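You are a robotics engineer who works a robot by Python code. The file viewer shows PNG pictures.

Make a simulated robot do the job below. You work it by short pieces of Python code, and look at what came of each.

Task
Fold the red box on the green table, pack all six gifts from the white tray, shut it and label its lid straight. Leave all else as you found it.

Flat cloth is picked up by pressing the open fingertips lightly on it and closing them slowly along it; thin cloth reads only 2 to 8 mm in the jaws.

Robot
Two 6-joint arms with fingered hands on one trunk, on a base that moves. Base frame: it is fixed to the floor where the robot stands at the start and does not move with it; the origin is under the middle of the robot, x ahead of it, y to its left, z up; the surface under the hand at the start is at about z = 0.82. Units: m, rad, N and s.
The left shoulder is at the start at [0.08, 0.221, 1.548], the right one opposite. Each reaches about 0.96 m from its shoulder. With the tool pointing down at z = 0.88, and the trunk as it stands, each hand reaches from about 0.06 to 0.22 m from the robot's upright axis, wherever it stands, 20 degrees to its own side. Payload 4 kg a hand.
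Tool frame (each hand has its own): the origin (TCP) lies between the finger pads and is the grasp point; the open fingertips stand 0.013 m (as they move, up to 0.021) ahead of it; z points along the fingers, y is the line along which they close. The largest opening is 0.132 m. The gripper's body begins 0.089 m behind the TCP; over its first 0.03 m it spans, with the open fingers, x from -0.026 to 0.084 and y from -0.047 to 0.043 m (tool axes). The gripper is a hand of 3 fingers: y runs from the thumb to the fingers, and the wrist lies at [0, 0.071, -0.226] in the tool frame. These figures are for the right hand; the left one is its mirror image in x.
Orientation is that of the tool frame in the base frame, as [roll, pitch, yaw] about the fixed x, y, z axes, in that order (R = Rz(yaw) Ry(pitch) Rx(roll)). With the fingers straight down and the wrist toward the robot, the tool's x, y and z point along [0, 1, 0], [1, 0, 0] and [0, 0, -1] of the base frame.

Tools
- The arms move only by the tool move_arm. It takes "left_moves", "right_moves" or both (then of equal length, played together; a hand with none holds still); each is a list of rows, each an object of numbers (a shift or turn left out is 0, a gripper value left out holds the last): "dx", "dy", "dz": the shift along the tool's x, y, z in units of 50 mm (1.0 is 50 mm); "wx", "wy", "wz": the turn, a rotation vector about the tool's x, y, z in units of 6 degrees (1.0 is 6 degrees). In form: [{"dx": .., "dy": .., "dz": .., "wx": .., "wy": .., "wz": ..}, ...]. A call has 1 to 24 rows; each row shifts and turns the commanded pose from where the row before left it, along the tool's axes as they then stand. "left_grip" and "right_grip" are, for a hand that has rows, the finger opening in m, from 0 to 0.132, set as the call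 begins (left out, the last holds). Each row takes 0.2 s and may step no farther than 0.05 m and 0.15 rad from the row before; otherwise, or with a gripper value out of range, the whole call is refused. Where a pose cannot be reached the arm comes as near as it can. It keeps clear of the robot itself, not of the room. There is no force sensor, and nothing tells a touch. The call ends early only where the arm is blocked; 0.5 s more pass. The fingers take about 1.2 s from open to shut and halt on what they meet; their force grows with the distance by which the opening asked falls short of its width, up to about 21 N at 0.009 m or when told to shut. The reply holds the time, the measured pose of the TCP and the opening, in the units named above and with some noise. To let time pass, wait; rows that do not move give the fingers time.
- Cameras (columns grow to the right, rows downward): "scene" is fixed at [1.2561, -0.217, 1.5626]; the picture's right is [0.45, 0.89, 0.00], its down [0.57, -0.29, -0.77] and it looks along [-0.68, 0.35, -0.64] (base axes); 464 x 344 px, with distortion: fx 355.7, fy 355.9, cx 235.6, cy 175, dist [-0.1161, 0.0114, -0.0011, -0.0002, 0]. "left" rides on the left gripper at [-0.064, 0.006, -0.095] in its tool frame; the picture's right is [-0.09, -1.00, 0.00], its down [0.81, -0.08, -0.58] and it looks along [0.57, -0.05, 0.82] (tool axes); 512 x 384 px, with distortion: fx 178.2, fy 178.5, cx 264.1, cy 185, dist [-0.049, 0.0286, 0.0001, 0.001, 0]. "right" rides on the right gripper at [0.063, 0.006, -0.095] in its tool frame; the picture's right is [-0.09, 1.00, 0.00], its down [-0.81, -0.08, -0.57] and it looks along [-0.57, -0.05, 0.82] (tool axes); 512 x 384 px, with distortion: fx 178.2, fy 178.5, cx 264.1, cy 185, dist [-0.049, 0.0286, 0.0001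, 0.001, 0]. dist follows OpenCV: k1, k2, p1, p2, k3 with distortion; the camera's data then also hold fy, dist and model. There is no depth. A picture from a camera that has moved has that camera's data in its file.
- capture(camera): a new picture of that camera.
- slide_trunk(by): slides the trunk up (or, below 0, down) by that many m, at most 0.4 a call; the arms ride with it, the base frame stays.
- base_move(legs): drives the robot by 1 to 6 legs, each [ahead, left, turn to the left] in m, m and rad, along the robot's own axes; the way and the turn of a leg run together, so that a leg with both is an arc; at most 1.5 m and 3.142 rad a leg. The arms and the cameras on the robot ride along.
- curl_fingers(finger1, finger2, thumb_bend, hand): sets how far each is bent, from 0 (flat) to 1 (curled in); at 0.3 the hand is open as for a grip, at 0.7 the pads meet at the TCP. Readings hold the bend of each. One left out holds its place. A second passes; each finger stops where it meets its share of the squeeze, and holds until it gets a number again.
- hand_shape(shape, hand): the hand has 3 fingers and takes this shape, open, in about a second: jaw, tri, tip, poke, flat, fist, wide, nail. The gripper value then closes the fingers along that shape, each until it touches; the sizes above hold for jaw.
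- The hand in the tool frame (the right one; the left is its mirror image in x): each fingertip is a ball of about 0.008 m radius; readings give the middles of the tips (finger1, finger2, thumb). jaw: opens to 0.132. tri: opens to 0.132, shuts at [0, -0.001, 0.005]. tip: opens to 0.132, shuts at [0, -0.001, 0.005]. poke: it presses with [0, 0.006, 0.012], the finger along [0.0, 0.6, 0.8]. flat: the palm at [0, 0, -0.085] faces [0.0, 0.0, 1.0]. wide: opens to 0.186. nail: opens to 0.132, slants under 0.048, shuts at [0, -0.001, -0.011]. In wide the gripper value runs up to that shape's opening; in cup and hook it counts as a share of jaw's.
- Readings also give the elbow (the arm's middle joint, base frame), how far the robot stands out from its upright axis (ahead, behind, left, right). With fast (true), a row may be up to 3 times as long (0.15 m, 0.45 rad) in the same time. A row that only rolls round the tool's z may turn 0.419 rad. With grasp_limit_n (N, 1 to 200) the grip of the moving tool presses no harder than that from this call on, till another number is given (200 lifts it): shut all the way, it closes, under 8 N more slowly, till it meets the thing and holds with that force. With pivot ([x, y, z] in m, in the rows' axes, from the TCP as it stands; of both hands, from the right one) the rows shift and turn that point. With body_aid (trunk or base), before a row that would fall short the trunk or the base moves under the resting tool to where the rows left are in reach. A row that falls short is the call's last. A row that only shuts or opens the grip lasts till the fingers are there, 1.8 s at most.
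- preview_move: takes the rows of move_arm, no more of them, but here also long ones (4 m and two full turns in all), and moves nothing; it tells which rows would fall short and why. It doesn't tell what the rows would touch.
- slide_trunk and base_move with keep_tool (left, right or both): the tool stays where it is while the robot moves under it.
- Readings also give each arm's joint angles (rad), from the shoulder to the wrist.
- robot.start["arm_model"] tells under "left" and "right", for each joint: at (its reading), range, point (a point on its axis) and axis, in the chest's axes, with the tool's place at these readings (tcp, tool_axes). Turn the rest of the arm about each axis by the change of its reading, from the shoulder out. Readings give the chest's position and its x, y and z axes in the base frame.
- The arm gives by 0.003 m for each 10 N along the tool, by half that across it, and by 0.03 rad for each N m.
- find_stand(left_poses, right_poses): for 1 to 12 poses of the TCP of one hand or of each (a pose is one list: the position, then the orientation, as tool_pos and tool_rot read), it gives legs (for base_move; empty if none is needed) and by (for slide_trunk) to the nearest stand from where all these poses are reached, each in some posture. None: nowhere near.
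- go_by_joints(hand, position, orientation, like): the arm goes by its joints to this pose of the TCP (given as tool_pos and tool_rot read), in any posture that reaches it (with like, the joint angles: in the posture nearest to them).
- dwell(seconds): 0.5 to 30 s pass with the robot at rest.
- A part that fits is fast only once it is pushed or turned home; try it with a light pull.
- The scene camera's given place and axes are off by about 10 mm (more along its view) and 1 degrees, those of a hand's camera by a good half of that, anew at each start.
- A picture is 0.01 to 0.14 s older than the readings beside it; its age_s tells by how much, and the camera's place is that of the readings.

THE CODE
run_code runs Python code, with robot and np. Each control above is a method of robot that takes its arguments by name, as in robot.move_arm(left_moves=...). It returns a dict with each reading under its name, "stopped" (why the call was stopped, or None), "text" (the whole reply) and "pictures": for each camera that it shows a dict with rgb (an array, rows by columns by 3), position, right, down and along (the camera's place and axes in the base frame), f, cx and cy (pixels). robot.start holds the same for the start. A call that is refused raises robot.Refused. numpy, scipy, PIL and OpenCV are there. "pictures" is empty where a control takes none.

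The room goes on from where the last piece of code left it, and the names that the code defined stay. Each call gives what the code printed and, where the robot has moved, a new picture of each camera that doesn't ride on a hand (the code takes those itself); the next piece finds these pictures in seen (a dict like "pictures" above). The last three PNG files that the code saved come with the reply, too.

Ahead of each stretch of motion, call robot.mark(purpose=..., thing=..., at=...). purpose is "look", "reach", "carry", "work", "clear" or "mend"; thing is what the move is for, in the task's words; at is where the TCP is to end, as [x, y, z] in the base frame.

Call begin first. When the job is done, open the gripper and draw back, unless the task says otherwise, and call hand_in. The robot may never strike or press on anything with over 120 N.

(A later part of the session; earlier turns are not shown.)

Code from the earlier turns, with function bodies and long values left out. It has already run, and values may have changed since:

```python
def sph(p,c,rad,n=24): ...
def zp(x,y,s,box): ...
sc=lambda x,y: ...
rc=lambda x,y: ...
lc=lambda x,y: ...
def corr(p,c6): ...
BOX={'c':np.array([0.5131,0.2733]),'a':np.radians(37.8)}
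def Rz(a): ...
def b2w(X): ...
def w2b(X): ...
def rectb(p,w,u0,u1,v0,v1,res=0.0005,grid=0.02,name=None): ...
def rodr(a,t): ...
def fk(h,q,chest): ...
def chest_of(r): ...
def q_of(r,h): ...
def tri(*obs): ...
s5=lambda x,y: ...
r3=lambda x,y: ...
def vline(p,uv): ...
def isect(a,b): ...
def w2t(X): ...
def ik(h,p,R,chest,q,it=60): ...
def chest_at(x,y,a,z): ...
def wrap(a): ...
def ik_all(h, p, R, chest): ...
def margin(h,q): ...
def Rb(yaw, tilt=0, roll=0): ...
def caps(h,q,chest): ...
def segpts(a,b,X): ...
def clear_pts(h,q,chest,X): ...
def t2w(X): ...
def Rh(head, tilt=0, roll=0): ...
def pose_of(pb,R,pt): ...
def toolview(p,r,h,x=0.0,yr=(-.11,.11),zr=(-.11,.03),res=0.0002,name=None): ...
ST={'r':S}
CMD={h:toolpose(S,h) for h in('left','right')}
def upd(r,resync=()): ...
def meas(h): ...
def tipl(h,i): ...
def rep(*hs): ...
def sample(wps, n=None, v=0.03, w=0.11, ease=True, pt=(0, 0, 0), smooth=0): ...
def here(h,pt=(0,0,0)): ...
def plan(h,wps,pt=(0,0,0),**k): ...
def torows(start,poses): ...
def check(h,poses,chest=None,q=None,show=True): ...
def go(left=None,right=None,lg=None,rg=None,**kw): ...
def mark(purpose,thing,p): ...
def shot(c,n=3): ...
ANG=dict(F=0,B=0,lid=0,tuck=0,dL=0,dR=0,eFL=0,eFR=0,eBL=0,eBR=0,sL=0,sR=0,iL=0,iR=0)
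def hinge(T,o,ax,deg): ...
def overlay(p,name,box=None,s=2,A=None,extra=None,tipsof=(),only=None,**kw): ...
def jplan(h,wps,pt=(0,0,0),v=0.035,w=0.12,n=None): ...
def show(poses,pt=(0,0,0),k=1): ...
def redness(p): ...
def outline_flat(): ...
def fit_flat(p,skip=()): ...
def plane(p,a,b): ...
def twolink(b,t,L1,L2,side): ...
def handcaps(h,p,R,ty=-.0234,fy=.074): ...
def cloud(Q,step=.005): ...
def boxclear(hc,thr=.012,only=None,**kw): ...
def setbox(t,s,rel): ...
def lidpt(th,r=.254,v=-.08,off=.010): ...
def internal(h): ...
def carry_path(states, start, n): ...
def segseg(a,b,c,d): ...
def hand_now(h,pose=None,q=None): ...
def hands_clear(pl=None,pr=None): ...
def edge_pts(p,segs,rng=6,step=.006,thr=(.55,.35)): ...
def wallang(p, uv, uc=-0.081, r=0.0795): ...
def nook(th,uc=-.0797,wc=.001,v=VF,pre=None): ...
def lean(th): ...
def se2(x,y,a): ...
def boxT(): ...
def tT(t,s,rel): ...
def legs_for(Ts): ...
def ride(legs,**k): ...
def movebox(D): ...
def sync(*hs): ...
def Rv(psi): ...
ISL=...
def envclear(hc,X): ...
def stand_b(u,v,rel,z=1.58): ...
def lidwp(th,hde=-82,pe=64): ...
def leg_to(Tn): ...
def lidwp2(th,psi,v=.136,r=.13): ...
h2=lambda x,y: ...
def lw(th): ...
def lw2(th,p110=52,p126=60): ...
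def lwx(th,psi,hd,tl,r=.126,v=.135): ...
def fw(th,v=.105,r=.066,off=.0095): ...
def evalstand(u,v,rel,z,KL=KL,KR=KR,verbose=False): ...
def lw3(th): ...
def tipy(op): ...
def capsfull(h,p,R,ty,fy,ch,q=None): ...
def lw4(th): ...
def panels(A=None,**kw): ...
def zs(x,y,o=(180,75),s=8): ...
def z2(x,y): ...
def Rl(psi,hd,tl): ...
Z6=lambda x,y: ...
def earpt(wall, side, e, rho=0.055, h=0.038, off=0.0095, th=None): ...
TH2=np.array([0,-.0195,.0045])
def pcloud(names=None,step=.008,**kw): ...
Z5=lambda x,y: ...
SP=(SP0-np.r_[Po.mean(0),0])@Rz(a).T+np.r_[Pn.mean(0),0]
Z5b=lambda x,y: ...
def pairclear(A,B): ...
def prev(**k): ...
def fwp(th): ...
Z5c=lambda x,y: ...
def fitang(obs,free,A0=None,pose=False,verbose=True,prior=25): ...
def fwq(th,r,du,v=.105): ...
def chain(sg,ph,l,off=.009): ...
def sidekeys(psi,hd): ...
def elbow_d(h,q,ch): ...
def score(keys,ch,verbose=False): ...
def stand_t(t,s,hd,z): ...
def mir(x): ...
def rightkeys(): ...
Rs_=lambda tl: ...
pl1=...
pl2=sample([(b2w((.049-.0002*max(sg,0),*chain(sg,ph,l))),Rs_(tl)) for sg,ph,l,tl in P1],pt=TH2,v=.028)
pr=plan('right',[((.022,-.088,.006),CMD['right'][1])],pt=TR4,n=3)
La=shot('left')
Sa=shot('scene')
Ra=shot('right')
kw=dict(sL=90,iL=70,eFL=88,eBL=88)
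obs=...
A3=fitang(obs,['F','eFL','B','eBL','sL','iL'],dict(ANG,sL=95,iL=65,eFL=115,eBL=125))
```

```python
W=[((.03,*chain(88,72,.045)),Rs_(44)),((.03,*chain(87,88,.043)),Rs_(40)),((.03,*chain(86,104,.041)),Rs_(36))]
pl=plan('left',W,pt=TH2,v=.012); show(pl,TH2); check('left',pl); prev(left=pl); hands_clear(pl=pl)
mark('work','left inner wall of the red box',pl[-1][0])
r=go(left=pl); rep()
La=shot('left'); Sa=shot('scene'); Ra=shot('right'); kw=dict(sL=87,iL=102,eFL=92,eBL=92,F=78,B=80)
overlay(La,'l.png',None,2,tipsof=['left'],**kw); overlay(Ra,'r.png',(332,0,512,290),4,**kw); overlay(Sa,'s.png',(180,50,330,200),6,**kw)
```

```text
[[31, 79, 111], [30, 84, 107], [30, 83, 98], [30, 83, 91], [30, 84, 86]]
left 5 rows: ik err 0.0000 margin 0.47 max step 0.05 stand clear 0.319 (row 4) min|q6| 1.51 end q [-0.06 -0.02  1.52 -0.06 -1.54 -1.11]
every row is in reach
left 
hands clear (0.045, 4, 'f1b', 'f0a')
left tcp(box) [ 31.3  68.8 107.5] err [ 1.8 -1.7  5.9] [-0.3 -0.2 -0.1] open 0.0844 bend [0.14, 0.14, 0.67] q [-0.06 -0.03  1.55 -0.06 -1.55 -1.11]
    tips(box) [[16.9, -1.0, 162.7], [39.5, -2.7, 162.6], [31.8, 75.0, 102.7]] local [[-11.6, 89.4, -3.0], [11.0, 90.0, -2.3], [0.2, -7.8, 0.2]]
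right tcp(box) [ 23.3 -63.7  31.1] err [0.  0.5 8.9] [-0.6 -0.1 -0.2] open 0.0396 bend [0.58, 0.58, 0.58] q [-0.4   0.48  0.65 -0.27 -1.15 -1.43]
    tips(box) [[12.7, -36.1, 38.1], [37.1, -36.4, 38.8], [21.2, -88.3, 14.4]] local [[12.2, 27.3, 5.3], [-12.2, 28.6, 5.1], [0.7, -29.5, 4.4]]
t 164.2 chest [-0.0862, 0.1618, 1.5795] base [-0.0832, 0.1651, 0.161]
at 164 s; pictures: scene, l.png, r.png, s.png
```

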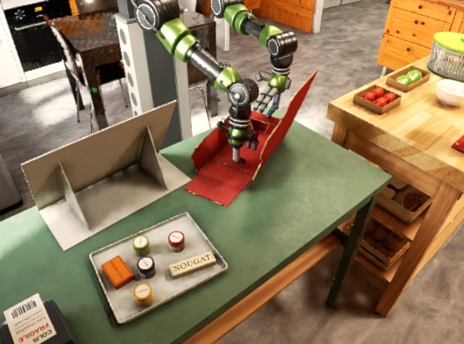

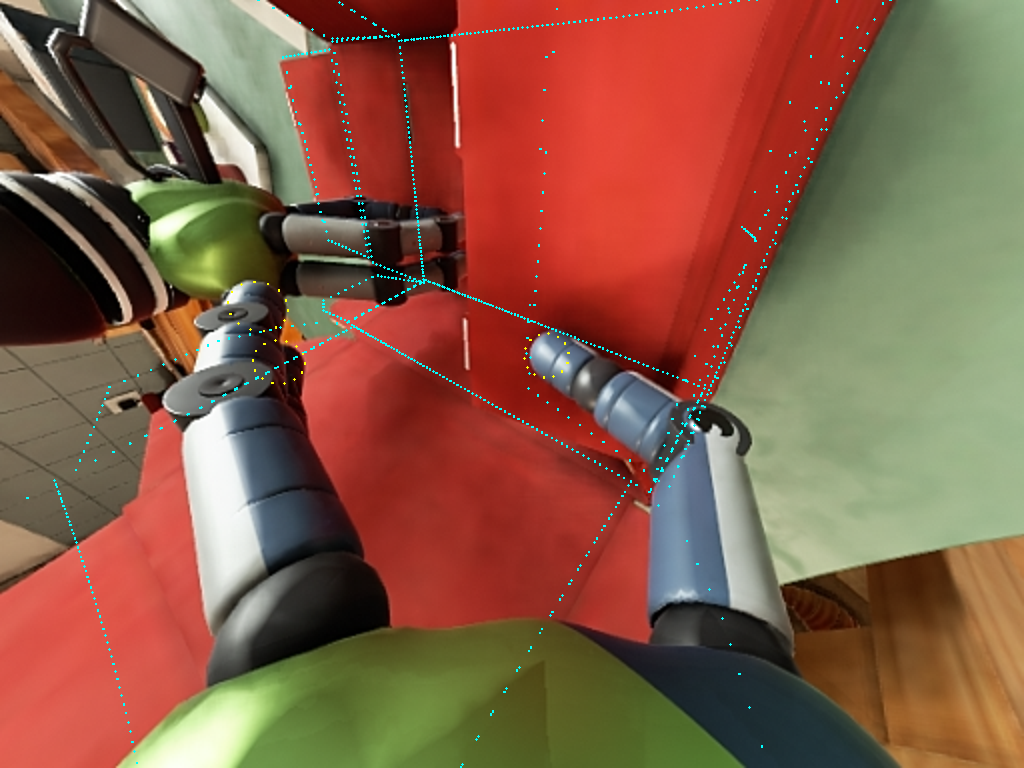

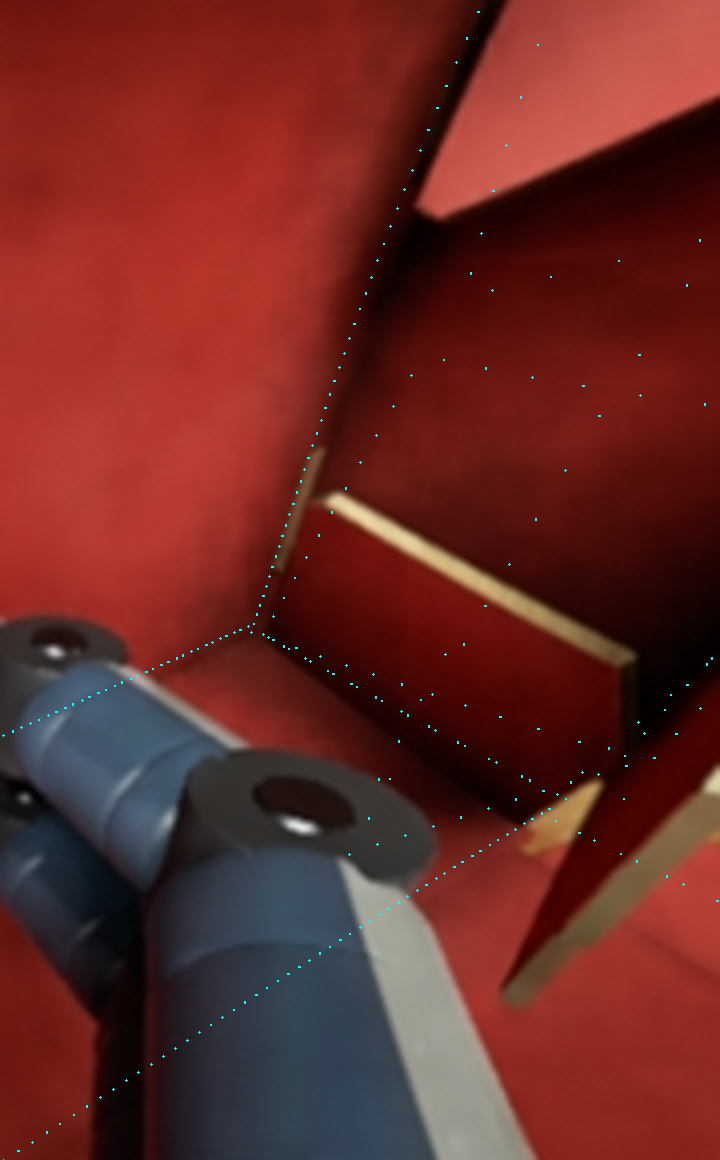

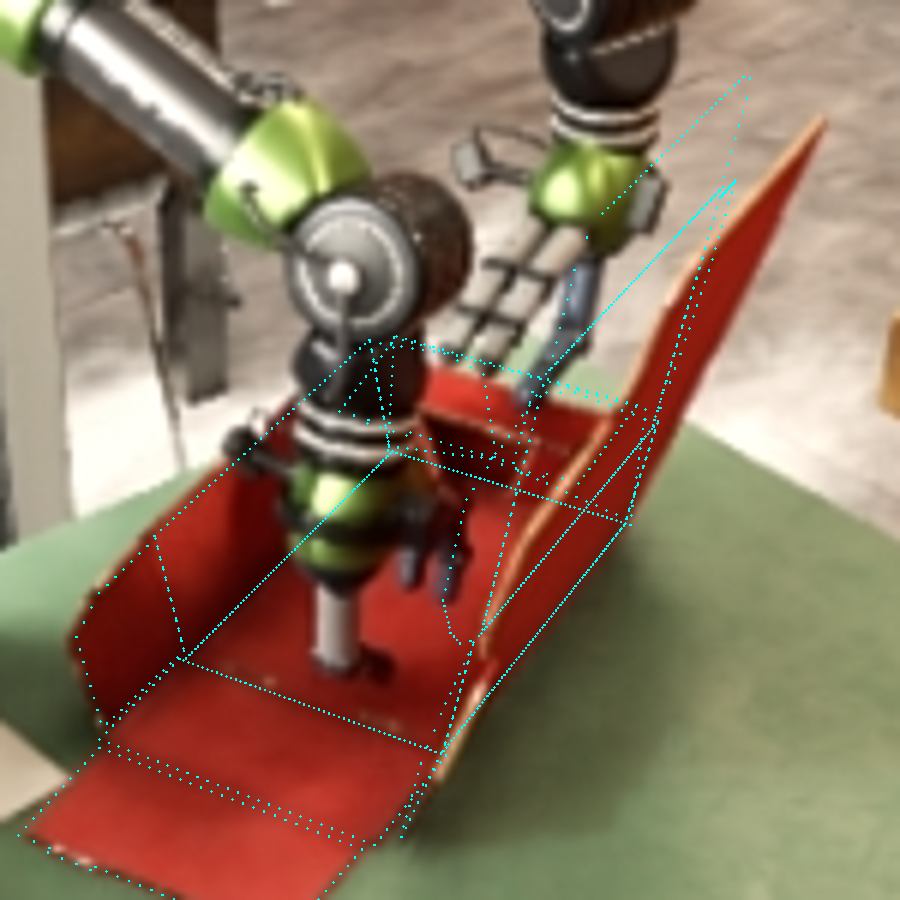

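```python
def nat(sg,ph,off=.009): return chain(sg,ph,.067-.00014*(sg+ph),off)
W=[((.03,.078,.108),Rs_(40)),((.03,*nat(90,60)),Rs_(44)),((.03,*nat(78,52)),Rs_(48)),((.031,*nat(64,46)),Rs_(52)),((.033,*nat(52,40)),Rs_(56)),((.04,.205,.122),Rs_(60))]
pl=plan('left',W,pt=TH2,v=.025); show(pl,TH2); check('left',pl); prev(left=pl); hands_clear(pl=pl)
mark('mend','left side flap of the red box',pl[-1][0])
r=go(left=pl); rep()
La=shot('left'); Sa=shot('scene'); Ra=shot('right'); kw=dict(sL=52,iL=40,eFL=84,eBL=79,F=68,B=71)
overlay(La,'l.png',None,2,tipsof=['left'],**kw); overlay(Ra,'r.png',(332,0,512,290),4,**kw); overlay(Sa,'s.png',(180,50,330,200),6,**kw)
```

```text
[[30, 81, 97], [30, 83, 113], [30, 103, 123], [30, 126, 129], [31, 151, 130], [32, 175, 126], [37, 195, 123], [40, 205, 122]]
left 8 rows: ik err 0.0000 margin 0.46 max step 0.11 stand clear 0.325 (row 0) min|q6| 1.53 end q [ 0.55 -0.09  1.56  0.34 -1.54 -1.74]
every row is in reach
left 
hands clear (0.048, 1, 'f1b', 'wrist')
left tcp(box) [ 37.5 199.4 141.6] err [-2.3  0.3  0.5] [-0.3 -0.2 -0.2] open 0.0957 bend [0.14, 0.14, 0.64] q [ 0.55 -0.11  1.59  0.35 -1.54 -1.75]
    tips(box) [[24.1, 158.1, 220.7], [46.6, 156.4, 220.9], [38.3, 205.5, 123.7]] local [[-11.6, 89.4, -3.0], [11.0, 90.0, -2.3], [0.5, -18.6, 3.6]]
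right tcp(box) [ 23.5 -63.9  30.9] err [0.2 0.3 8.7] [-0.6  0.  -0.3] open 0.0395 bend [0.58, 0.58, 0.58] q [-0.4   0.48  0.65 -0.27 -1.16 -1.43]
    tips(box) [[13.0, -36.4, 37.9], [37.4, -36.7, 38.6], [21.3, -88.6, 14.2]] local [[12.2, 27.3, 5.3], [-12.2, 28.6, 5.1], [0.7, -29.5, 4.4]]
t 166.4 chest [-0.0853, 0.1631, 1.5784] base [-0.0832, 0.1651, 0.161]
at 166 s; pictures: scene, l.png, r.png, s.png
```

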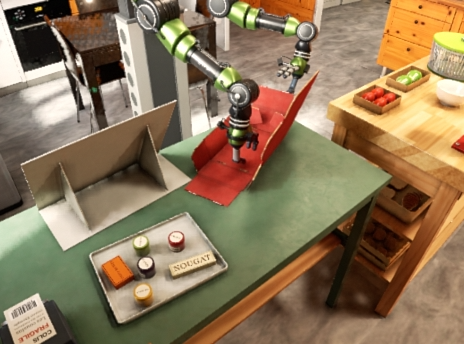

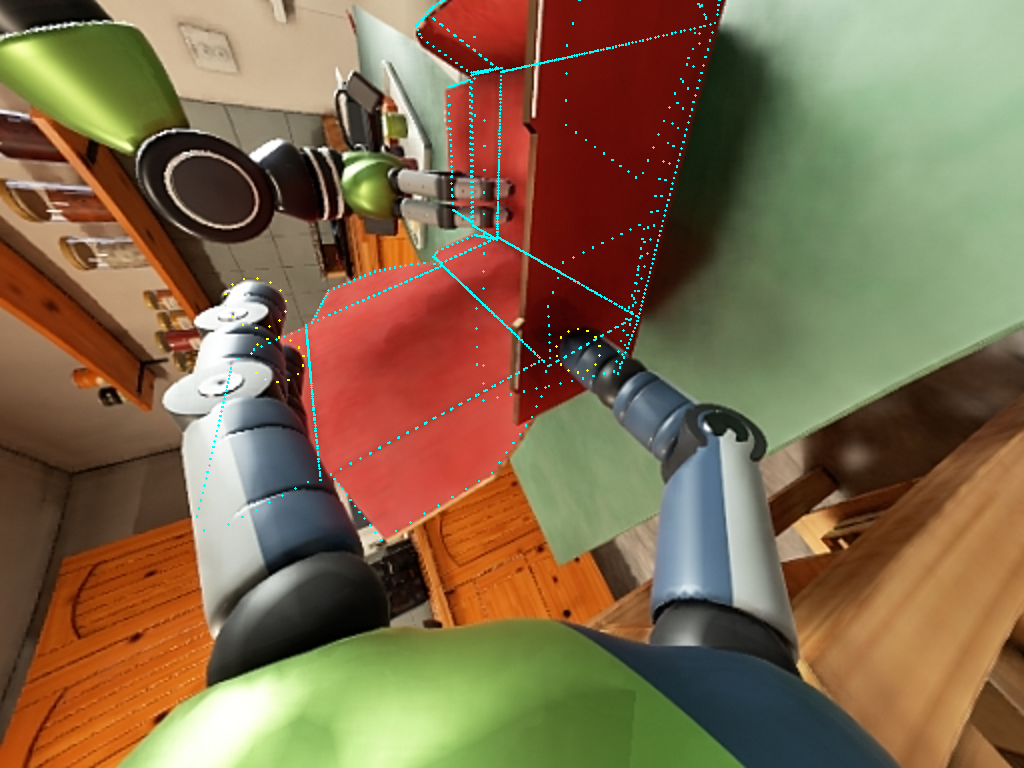

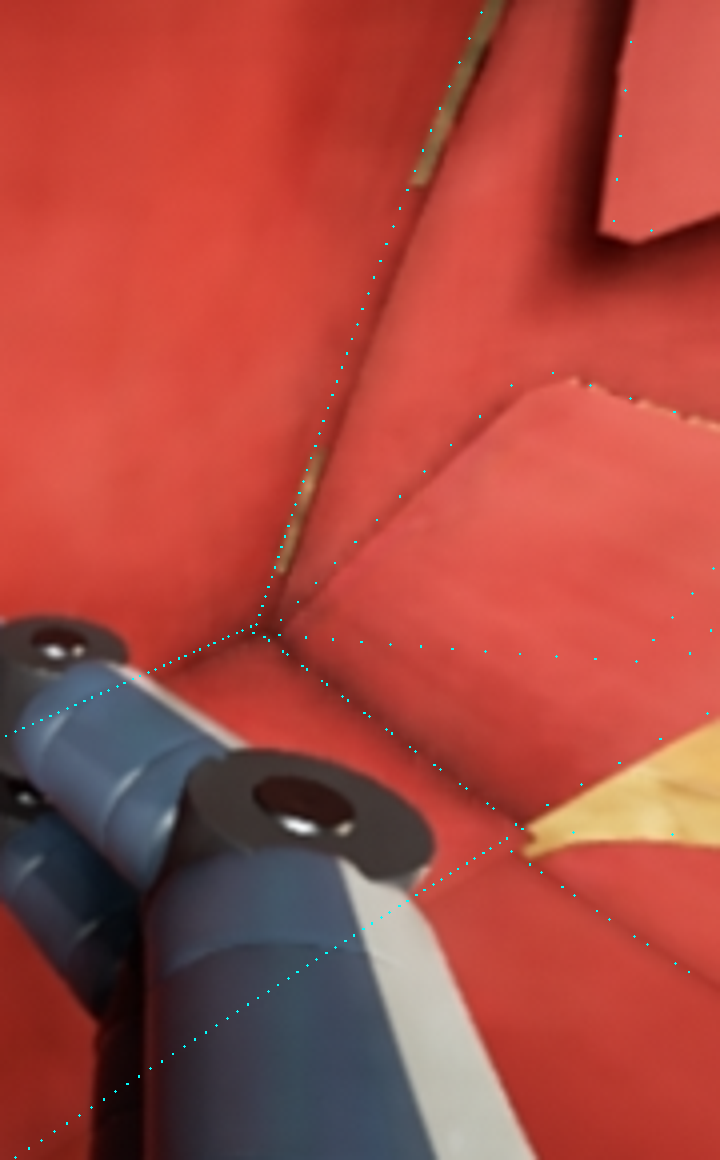

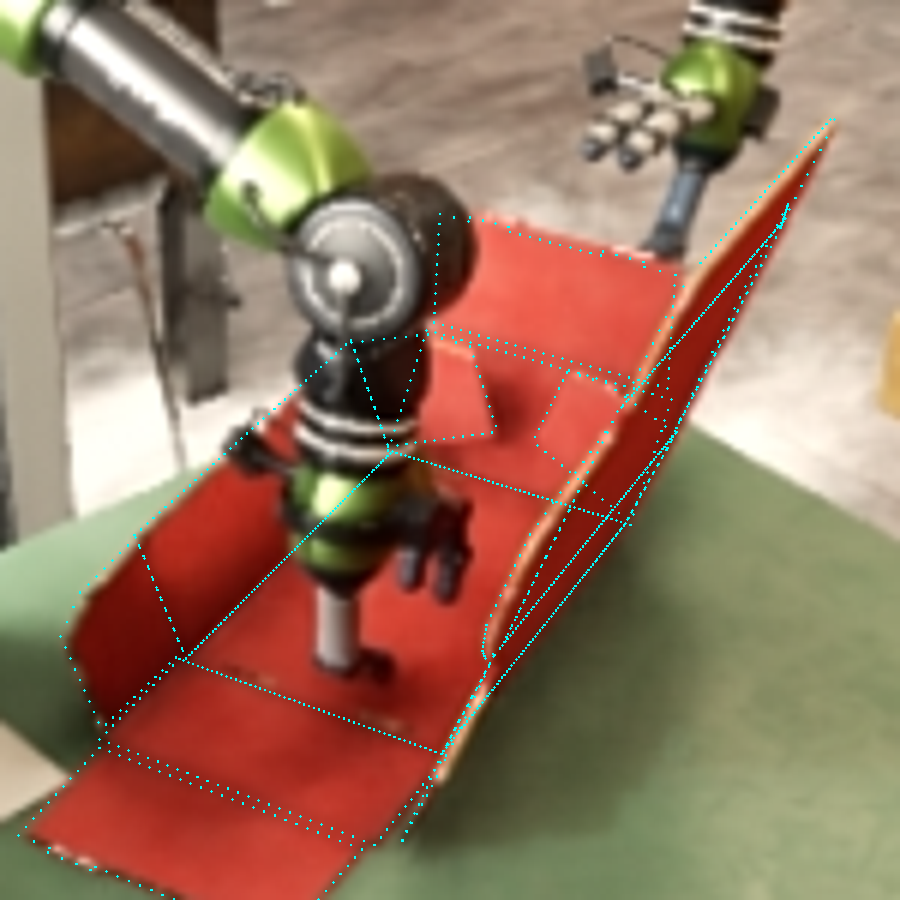

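```python
obs=[(Ra,'eBL',2,zs(572,381,(332,0),4)),(Ra,'eFL',2,zs(638,243,(332,0),4)),(Ra,'eFL',1,zs(599,234,(332,0),4)),(Ra,'B',2,z2(925,425)),(Ra,'base',2,z2(793,315)),
 (La,'iL',10,z2(517,424)),(La,'iL',7,z2(515,325)),(La,'iL',8,z2(515,388)),(La,'iL',4,z2(530,122)),(La,'iR',1,z2(448,90)),(La,'eFR',3,z2(418,28)),(La,'dL',6,z2(335,482)),(La,'dL',5,z2(385,540)),(Sa,'eFL',3,zs(473,352,(180,50),6))]
A3=fitang(obs,['F','eFL','B','eBL','sL','iL','lid','dL'],dict(ANG,sL=52,iL=36,eFL=84,eBL=79)); ANG.update(A3)
ch=chest_of(ST['r'])
LK=[pose_of((0,.1335,.04),Rh(-90,10),TH2),pose_of((0,.1335,.04),Rh(-90,45),TH2)]
LC=[capsfull('left',*LK[0],-.0195,.06,ch)[0],capsfull('left',*LK[1],-.0195,.06,ch)[0]]
XI=np.vstack([pcloud(('iL',),.008,sL=90,iL=a) for a in(60,90,120)])
for v in(-.045,-.08):
  for tl in(0,10,20):
    for rl in(0,15,30):
        p,R=pose_of((-.081,v,.05),Rh(0,tl,rl),(0,0,.004)); hc,q=capsfull('right',p,R,-.009,.009,ch)
        if q is None: print(v,tl,rl,'X'); continue
        print(v,tl,rl,np.round(q,2),'stand %.3f'%clear_pts('right',q,ch,SP),min(pairclear(hc,l) for l in LC),envclear(hc,XI))
```

```text
{'F': (68.5, 1.1), 'eFL': (87.6, 2.8), 'B': (69.2, 1.0), 'eBL': (79.1, 4.9), 'sL': (44.5, 1.3), 'iL': (39.3, 2.7), 'lid': (1.7, 1.9), 'dL': (11.5, 1.9)} pose [ 0. -0. -0.] 
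 res [0.4 0.3 0.4 1.5 0.2 0.5 1.4 0.7 0.7 1.  3.7 1.  1.1 0.7] cam [ 0.3 -1.6  2.1  0.5 -0.2  0.2  1.2  0.5 -0.2]
-0.045 0 0 [-0.51  0.32  0.95  0.05 -1.97  0.08] stand 0.129 (-0.008, 'wrist', 'wrist') (0.027, 'cam')
-0.045 0 15 [-0.38  0.33  0.91  0.18 -1.96 -0.14] stand 0.080 (0.052, 'wrist', 'wrist') (0.058, 'cam')
-0.045 0 30 [-0.26  0.41  0.72  0.29 -1.92 -0.38] stand 0.043 (0.09, 'cam', 'wrist') (0.072, 'f0b')
-0.045 10 0 [-0.51  0.17  1.18  0.04 -1.88  0.08] stand 0.110 (0.001, 'wrist', 'wrist') (0.029, 'cam')
-0.045 10 15 [-0.38  0.18  1.15  0.18 -1.88 -0.16] stand 0.055 (0.056, 'wrist', 'wrist') (0.061, 'cam')
-0.045 10 30 [-0.25  0.25  0.99  0.3  -1.87 -0.42] stand 0.017 (0.09, 'f0b', 'f1b') (0.072, 'f0b')
-0.045 20 0 [-0.52  0.05  1.34  0.03 -1.74  0.09] stand 0.100 (0.024, 'wrist', 'wrist') (0.036, 'cam')
-0.045 20 15 [-0.37  0.06  1.31  0.18 -1.75 -0.2 ] stand 0.040 (0.069, 'wrist', 'wrist') (0.066, 'cam')
-0.045 20 30 [-0.23  0.13  1.16  0.31 -1.76 -0.48] stand -0.009 (0.091, 'f0b', 'f1b') (0.072, 'f0b')
-0.08 0 0 [-0.43  0.31  0.96  0.   -1.98  0.  ] stand 0.100 (0.027, 'wrist', 'wrist') (0.055, 'cam')
-0.08 0 15 [-0.31  0.34  0.89  0.13 -1.97 -0.22] stand 0.057 (0.087, 'wrist', 'wrist') (0.087, 'cam')
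-0.08 0 30 [-0.19  0.44  0.66  0.24 -1.92 -0.45] stand 0.018 (0.116, 'cam', 'wrist') (0.105, 'f0b')
-0.08 10 0 [-0.43  0.17  1.19  0.   -1.89  0.  ] stand 0.078 (0.033, 'wrist', 'wrist') (0.057, 'cam')
-0.08 10 15 [-0.3   0.19  1.13  0.14 -1.89 -0.25] stand 0.026 (0.09, 'wrist', 'wrist') (0.09, 'cam')
-0.08 10 30 [-0.17  0.28  0.95  0.25 -1.88 -0.5 ] stand 0.003 (0.12, 'f0b', 'f1b') (0.105, 'f0b')
-0.08 20 0 [-0.43  0.05  1.35  0.   -1.75  0.  ] stand 0.066 (0.05, 'wrist', 'wrist') (0.062, 'cam')
-0.08 20 15 [-0.28  0.07  1.29  0.15 -1.76 -0.29] stand 0.006 (0.1, 'wrist', 'wrist') (0.094, 'cam')
-0.08 20 30 [-0.15  0.15  1.12  0.27 -1.78 -0.56] stand -0.030 (0.121, 'f0b', 'f1b') (0.105, 'f0b')
at 166 s; pictures: none, as the robot has not moved
```

```python
PT=np.array([0,0,.004])
def fwall(th,r,v): a=np.radians(th); return np.array([-.081-r*np.cos(a),v,.001+r*np.sin(a)])
Rp=Rh(0,19,6)
pr=plan('right',[((.018,-.063,.065),Rh(75,25,1)),((-.03,-.064,.108),Rh(42,22,3)),((-.095,-.065,.118),Rh(8,20,6)),(fwall(68.5,.1,-.065),Rp),(fwall(68.5,.052,-.065),Rp)],pt=PT,v=.03,w=.125,smooth=1)
Rd=Rl(36,-98,76)
pl=plan('left',[((.08,.218,.13),Rl(12,-94,66)),((.135,.212,.138),Rl(26,-97,73)),((.156,.18,.135),Rd),((.15,.149,.13),Rd)],pt=TH2,n=len(pr),smooth=1)
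check('right',pr); check('left',pl); prev(left=pl,right=pr); hands_clear(pl,pr)
XA=pcloud(None,.007)
print([envclear(handcaps('right',p,R,-.0335,.0335),XA) for p,R in pr]); print([envclear(hand_now('left',x),XA) for x in pl]); print([envclear(hand_now('left',x),ISL)[0] for x in pl])
```

```text
right 15 rows: ik err 0.0000 margin 0.06 max step 0.17 stand clear 0.055 (row 14) min|q6| 1.21 end q [-0.41  0.01  1.39  0.07 -1.77 -0.08]
left 15 rows: ik err 0.0000 margin 0.48 max step 0.06 stand clear 0.483 (row 14) min|q6| 1.00 end q [ 0.5   0.07  1.24  0.81 -1.   -2.33]
every row is in reach
left 
hands clear (0.177, 0, 'f1b', 'wrist')
[(0.01, 'th2'), (0.029, 'th2'), (0.046, 'th2'), (0.057, 'th2'), (0.06, 'th1'), (0.052, 'th1'), (0.046, 'th2'), (0.036, 'th2'), (0.025, 'th2'), (0.02, 'th2'), (0.02, 'th2'), (0.021, 'th2'), (0.022, 'th2'), (0.024, 'th2'), (0.025, 'f0b')]
[(0.007, 'th2'), (0.009, 'th2'), (0.012, 'th2'), (0.015, 'th2'), (0.017, 'th2'), (0.021, 'th2'), (0.028, 'th2'), (0.024, 'th2'), (0.023, 'th2'), (0.022, 'th2'), (0.022, 'th2'), (0.025, 'f0a'), (0.018, 'f0a'), (0.014, 'f0a'), (0.012, 'f0a')]
[0.128, 0.122, 0.111, 0.1, 0.089, 0.078, 0.068, 0.059, 0.052, 0.05, 0.051, 0.053, 0.051, 0.053, 0.055]
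at 166 s; pictures: scene
```

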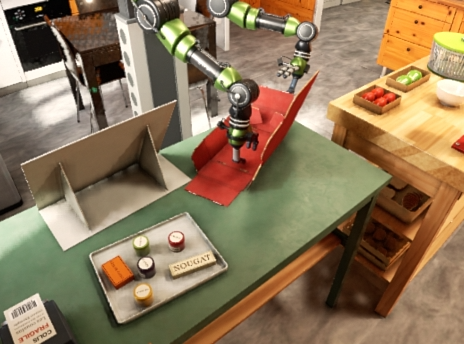

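```python
mark('reach','front wall of the red box, to hold it upright',pr[-1][0])
r=go(left=pl,right=pr,rg=.05); rep()
La=shot('left'); Sa=shot('scene'); Ra=shot('right')
overlay(La,'l.png',None,2,tipsof=['left']); overlay(Ra,'r.png',None,2); overlay(Sa,'s.png',(160,50,330,210),5)
```

```text
left tcp(box) [138.  146.3 145.8] err [-0.2 -2.3 -0.4] [-0.3  0.1  0. ] open 0.0957 bend [0.14, 0.14, 0.64] q [ 0.51  0.04  1.26  0.81 -1.01 -2.33]
    tips(box) [[75.3, 129.7, 208.4], [93.1, 125.8, 221.8], [149.6, 147.2, 130.9]] local [[-11.6, 89.4, -3.0], [11.0, 90.0, -2.3], [0.5, -18.6, 3.6]]
right tcp(box) [-100.7  -66.4   54.6] err [ 0.7 -0.9  1.5] [0.1 0.1 0.1] open 0.0503 bend [0.55, 0.55, 0.55] q [-0.41 -0.01  1.41  0.08 -1.77 -0.07]
    tips(box) [[-68.5, -54.7, 60.8], [-67.3, -78.3, 59.7], [-131.9, -66.5, 40.2]] local [[11.1, 32.5, 5.8], [-12.5, 33.2, 4.7], [-0.5, -34.2, 3.5]]
t 170.7 chest [-0.0813, 0.1631, 1.5791] base [-0.0832, 0.1651, 0.161]
at 171 s; pictures: scene, l.png, r.png, s.png
```

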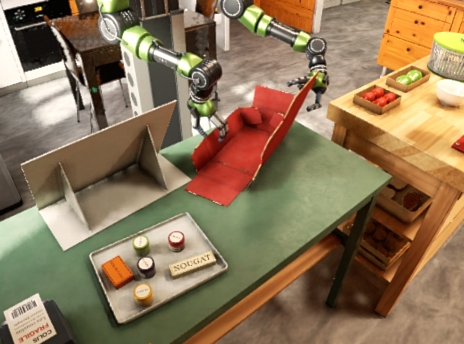

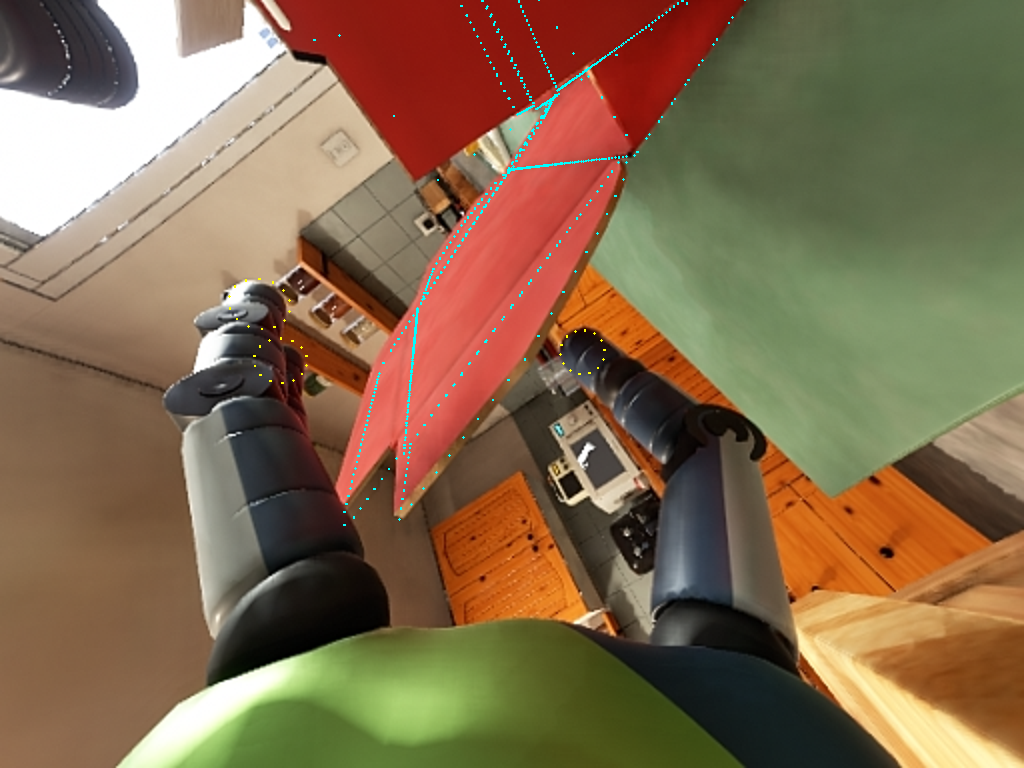

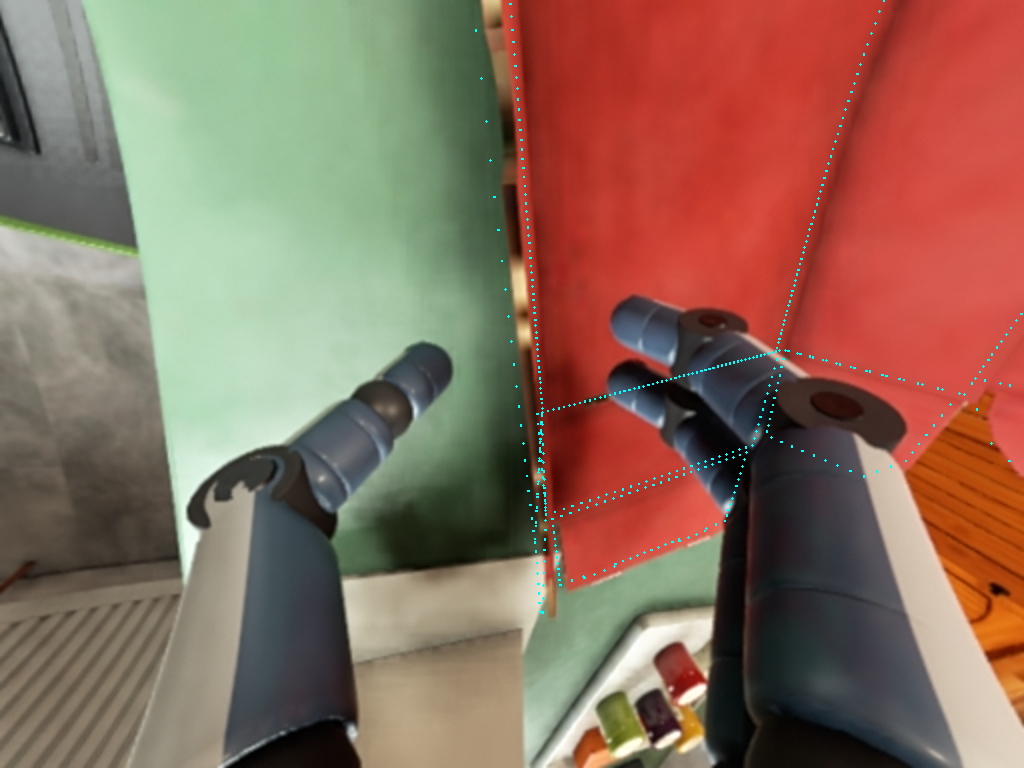

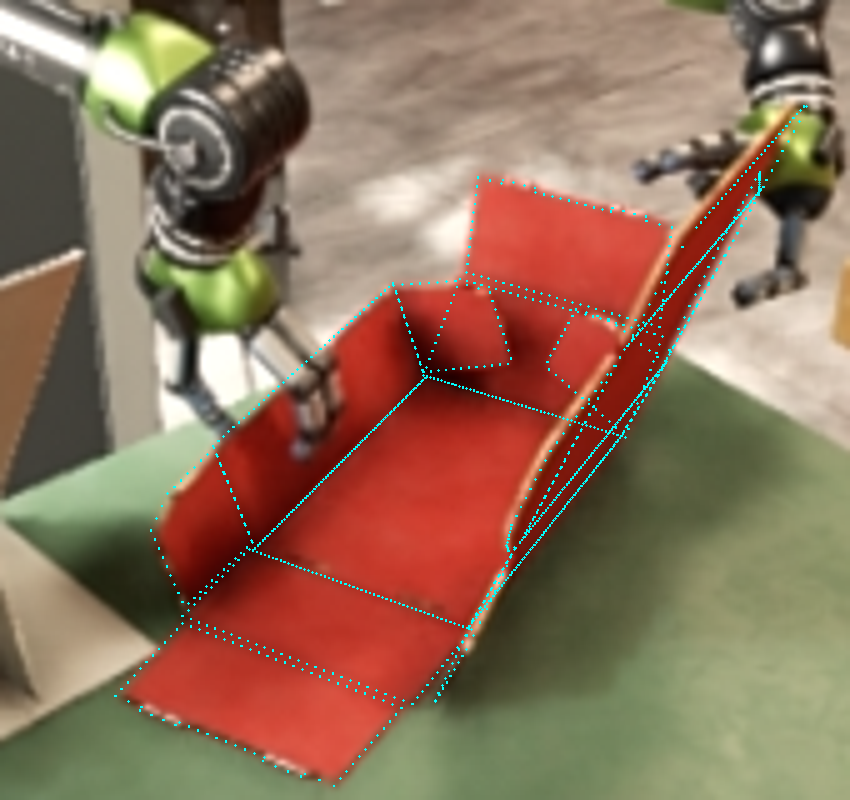

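```python
mark('work','front wall of the red box, held upright',b2w(fwall(90,.05,-.065)))
r=go(right=[CMD['right']],rg=0.0); rep('right')
dU=np.array([.006,.004,0])
W=[(fwall(68.5,.052,-.065)+dU,Rp),(fwall(70,.047,-.065)+dU,Rp),(fwall(80,.047,-.065)+dU,Rh(0,16,6)),(fwall(90,.047,-.065)+dU,Rh(0,13,6))]
pr=[pose_of(p,R,PT) for p,R in W]; check('right',pr); prev(right=pr)
r=go(right=pr); rep('right')
La=shot('left'); Sa=shot('scene'); Ra=shot('right')
BOX['c']=b2w(dU)[:2]; ANG['F']=90
overlay(La,'l.png',None,2,tipsof=['left']); overlay(Ra,'r.png',None,2); overlay(Sa,'s.png',(160,50,330,210),5)
```

```text
right tcp(box) [-100.5  -66.3   54.5] err [ 0.8 -0.9  1.4] [0.1 0.1 0.1] open 0.0002 bend [0.7, 0.7, 0.72] q [-0.41 -0.01  1.41  0.08 -1.77 -0.07]
    tips(box) [[-92.3, -53.6, 52.6], [-91.7, -77.7, 50.6], [-106.9, -65.9, 49.6]] local [[12.2, 7.2, 5.8], [-12.0, 7.1, 5.3], [0.2, -7.6, 2.6]]
t 173.2 chest [-0.0812, 0.1632, 1.5791] base [-0.0832, 0.1651, 0.161]
right 4 rows: ik err 0.0000 margin 0.17 max step 0.07 stand clear 0.059 (row 1) min|q6| 1.75 end q [-0.42  0.14  1.22  0.08 -1.84 -0.05]
every row is in reach
right 
right tcp(box) [-77.  -63.   55.4] err [-1.1 -1.6  3.5] [ 0.1 -0.3 -0.2] open 0.002 bend [0.7, 0.7, 0.74] q [-0.42  0.13  1.25  0.08 -1.85 -0.05]
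    tips(box) [[-68.4, -50.1, 53.2], [-68.2, -74.2, 51.1], [-82.2, -63.2, 52.5]] local [[12.4, 7.8, 5.4], [-11.8, 7.6, 5.0], [-0.4, -5.7, 1.6]]
t 174.6 chest [-0.0813, 0.1624, 1.5791] base [-0.0832, 0.1651, 0.161]
at 175 s; pictures: scene, l.png, r.png, s.png
```

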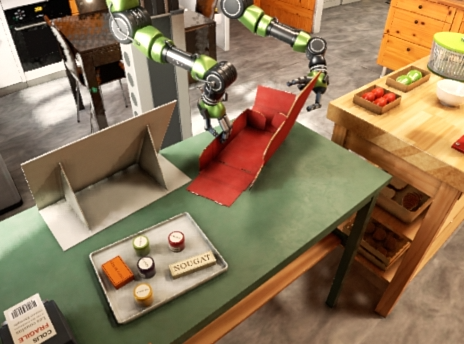

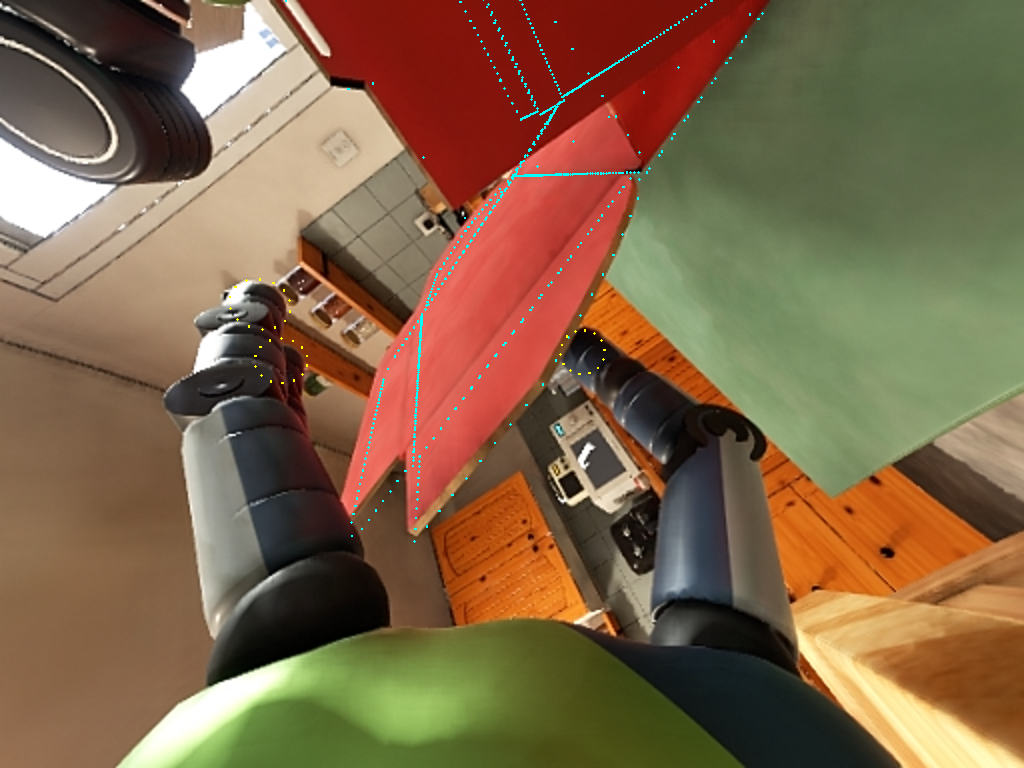

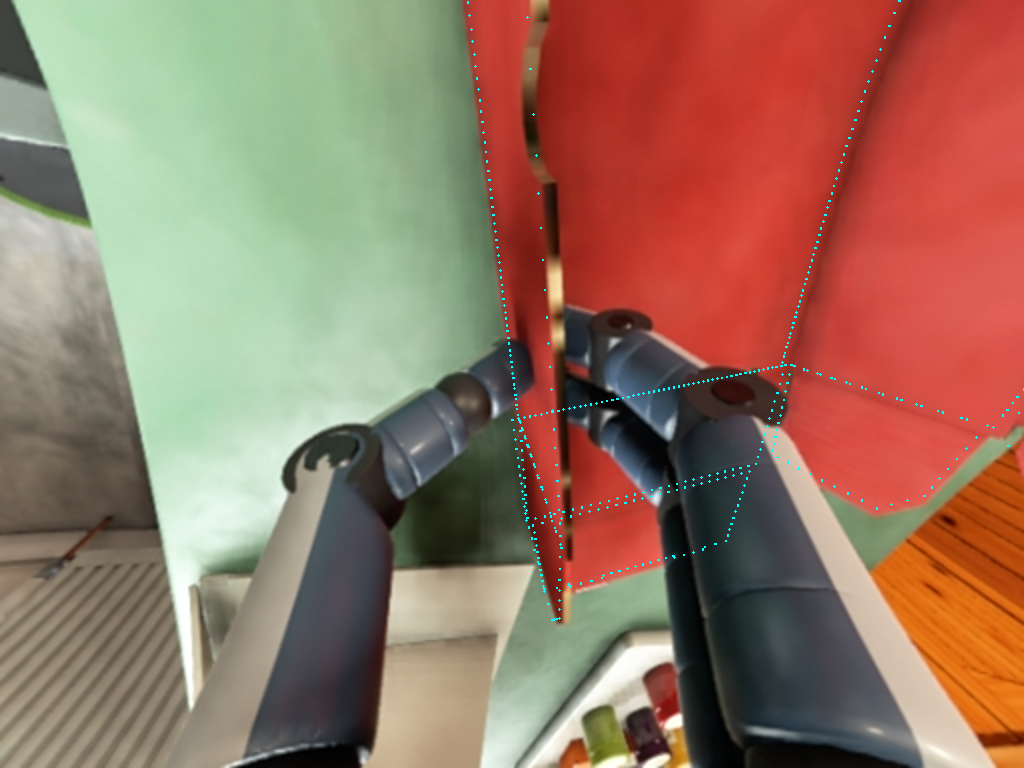

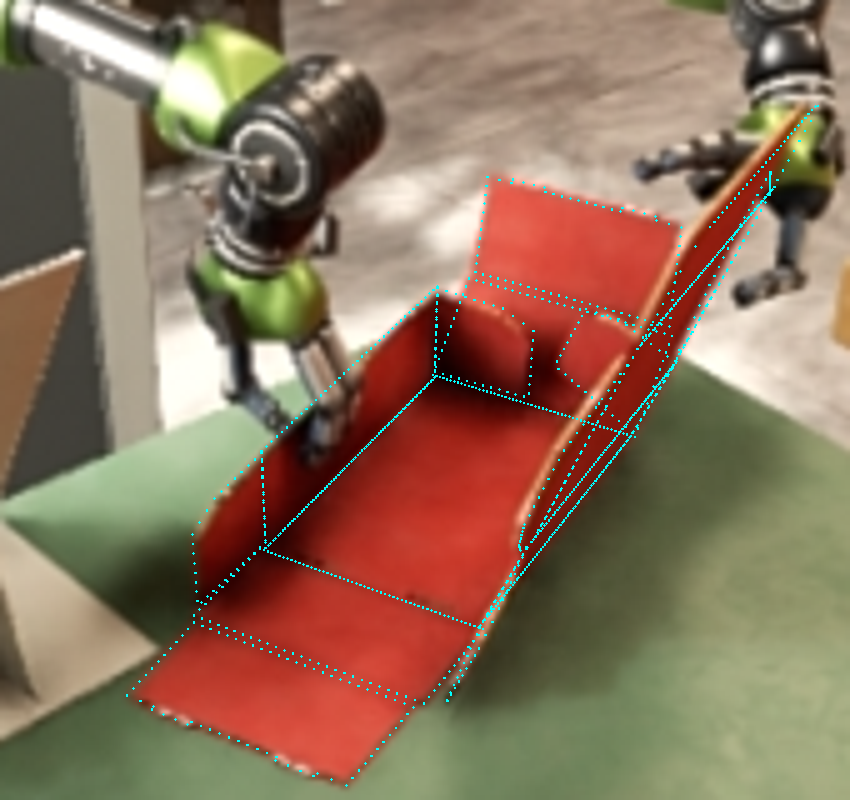

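```python
obs=[(Ra,'F',1,z2(570,559)),(Ra,'eFR',4,z2(568,600)),(Ra,'iR',1,z2(571,594)),(Ra,'eBR',3,z2(875,514)),(Ra,'B',1,z2(1003,438)),(La,'B',2,z2(641,169)),(La,'iL',10,z2(455,208)),(La,'dL',5,z2(415,534)),
 (Sa,'iR',1,zs(130,695,(160,50),5)),(Sa,'iR',10,zs(347,785,(160,50),5)),(Sa,'iL',1,zs(488,179,(160,50),5)),(Sa,'F',2,zs(436,290,(160,50),5))]
A3=fitang([o for i,o in enumerate(obs) if i!=1],['F','B','sL','iL','lid','dL'],dict(ANG),pose=True); ANG.update(A3)
def lw5(th): return lwx(th,np.interp(th,[66,90],[36,44]),-98,77,.14,.147)
pl=plan('left',[lw5(t) for t in(75,83,90)],pt=TH2,v=.02); pl2=sample([(b2w(p),R) for p,R in[lw5(90),lw5(84),lw5(77)]],pt=TH2,n=4)
check('left',pl+pl2); prev(left=pl+pl2); show(pl+pl2,TH2)
print(boxclear(handcaps('left',*pl[-1],-.0195,.09),B=85))
```

```text
{'F': (89.4, 1.2), 'B': (69.4, 0.8), 'sL': (44.4, 1.0), 'iL': (40.1, 4.2), 'lid': (0.7, 10.5), 'dL': (11.5, 17.5)} pose [ 1.  -2.9  0.2] 
 res [0.2 5.3 2.8 1.2 0.1 0.2 0.  1.  0.9 0.6 1.1] cam [ 1.8 -1.6  1.5 -1.8 -0.1  0.3  0.   1.6  0.4]
box t,s,rel [0.4394 0.1997] 21.19
left 9 rows: ik err 0.0000 margin 0.52 max step 0.06 stand clear 0.480 (row 4) min|q6| 0.95 end q [ 0.52 -0.01  1.32  0.86 -0.99 -2.41]
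every row is in reach
left 
[[137, 147, 131], [125, 147, 134], [111, 147, 138], [99, 147, 140], [92, 147, 141], [97, 147, 140], [108, 147, 139], [118, 147, 136], [123, 147, 135]]
[('th2', 'dL', -3)]
at 175 s; pictures: scene
```

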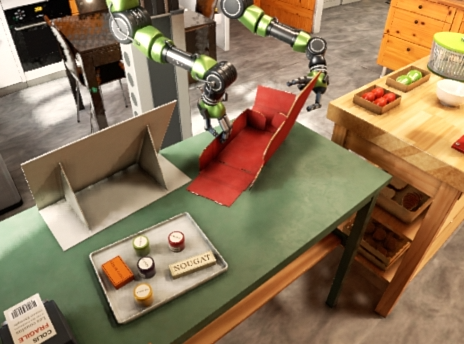

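```python
mark('work','back wall of the red box',pl[-1][0])
p,R=CMD['right']; pr=[(p+Rz(BOX['a'])@[-.0018,0,0],R)]
r=go(left=pl+pl2,right=pr); rep()
La=shot('left'); Sa=shot('scene'); Ra=shot('right'); kw=dict(B=82,F=88)
overlay(La,'l.png',None,2,tipsof=['left'],**kw); overlay(Ra,'r.png',None,2,**kw); overlay(Sa,'s.png',(160,50,330,210),5,**kw)
```

```text
left tcp(box) [109.4 147.4 151.4] err [-1.   0.4  1.1] [-0.1 -0.1 -0. ] open 0.0958 bend [0.14, 0.14, 0.64] q [ 0.52 -0.03  1.34  0.86 -0.99 -2.4 ]
    tips(box) [[42.5, 132.2, 210.0], [59.4, 128.2, 224.6], [122.1, 147.4, 134.7]] local [[-11.6, 89.4, -3.0], [11.0, 90.0, -2.3], [-0.9, -20.4, 4.8]]
right tcp(box) [-84.9 -61.3  54.9] err [0.  0.8 3. ] [ 0.1 -0.3 -0.2] open 0.002 bend [0.7, 0.7, 0.74] q [-0.42  0.12  1.25  0.08 -1.85 -0.05]
    tips(box) [[-76.3, -48.5, 52.7], [-76.0, -72.8, 51.0], [-90.1, -61.5, 52.0]] local [[12.4, 7.8, 5.4], [-12.0, 7.8, 4.6], [-0.4, -5.7, 1.6]]
t 176.9 chest [-0.0816, 0.1627, 1.5792] base [-0.0832, 0.1651, 0.161]
at 177 s; pictures: scene, l.png, r.png, s.png
```

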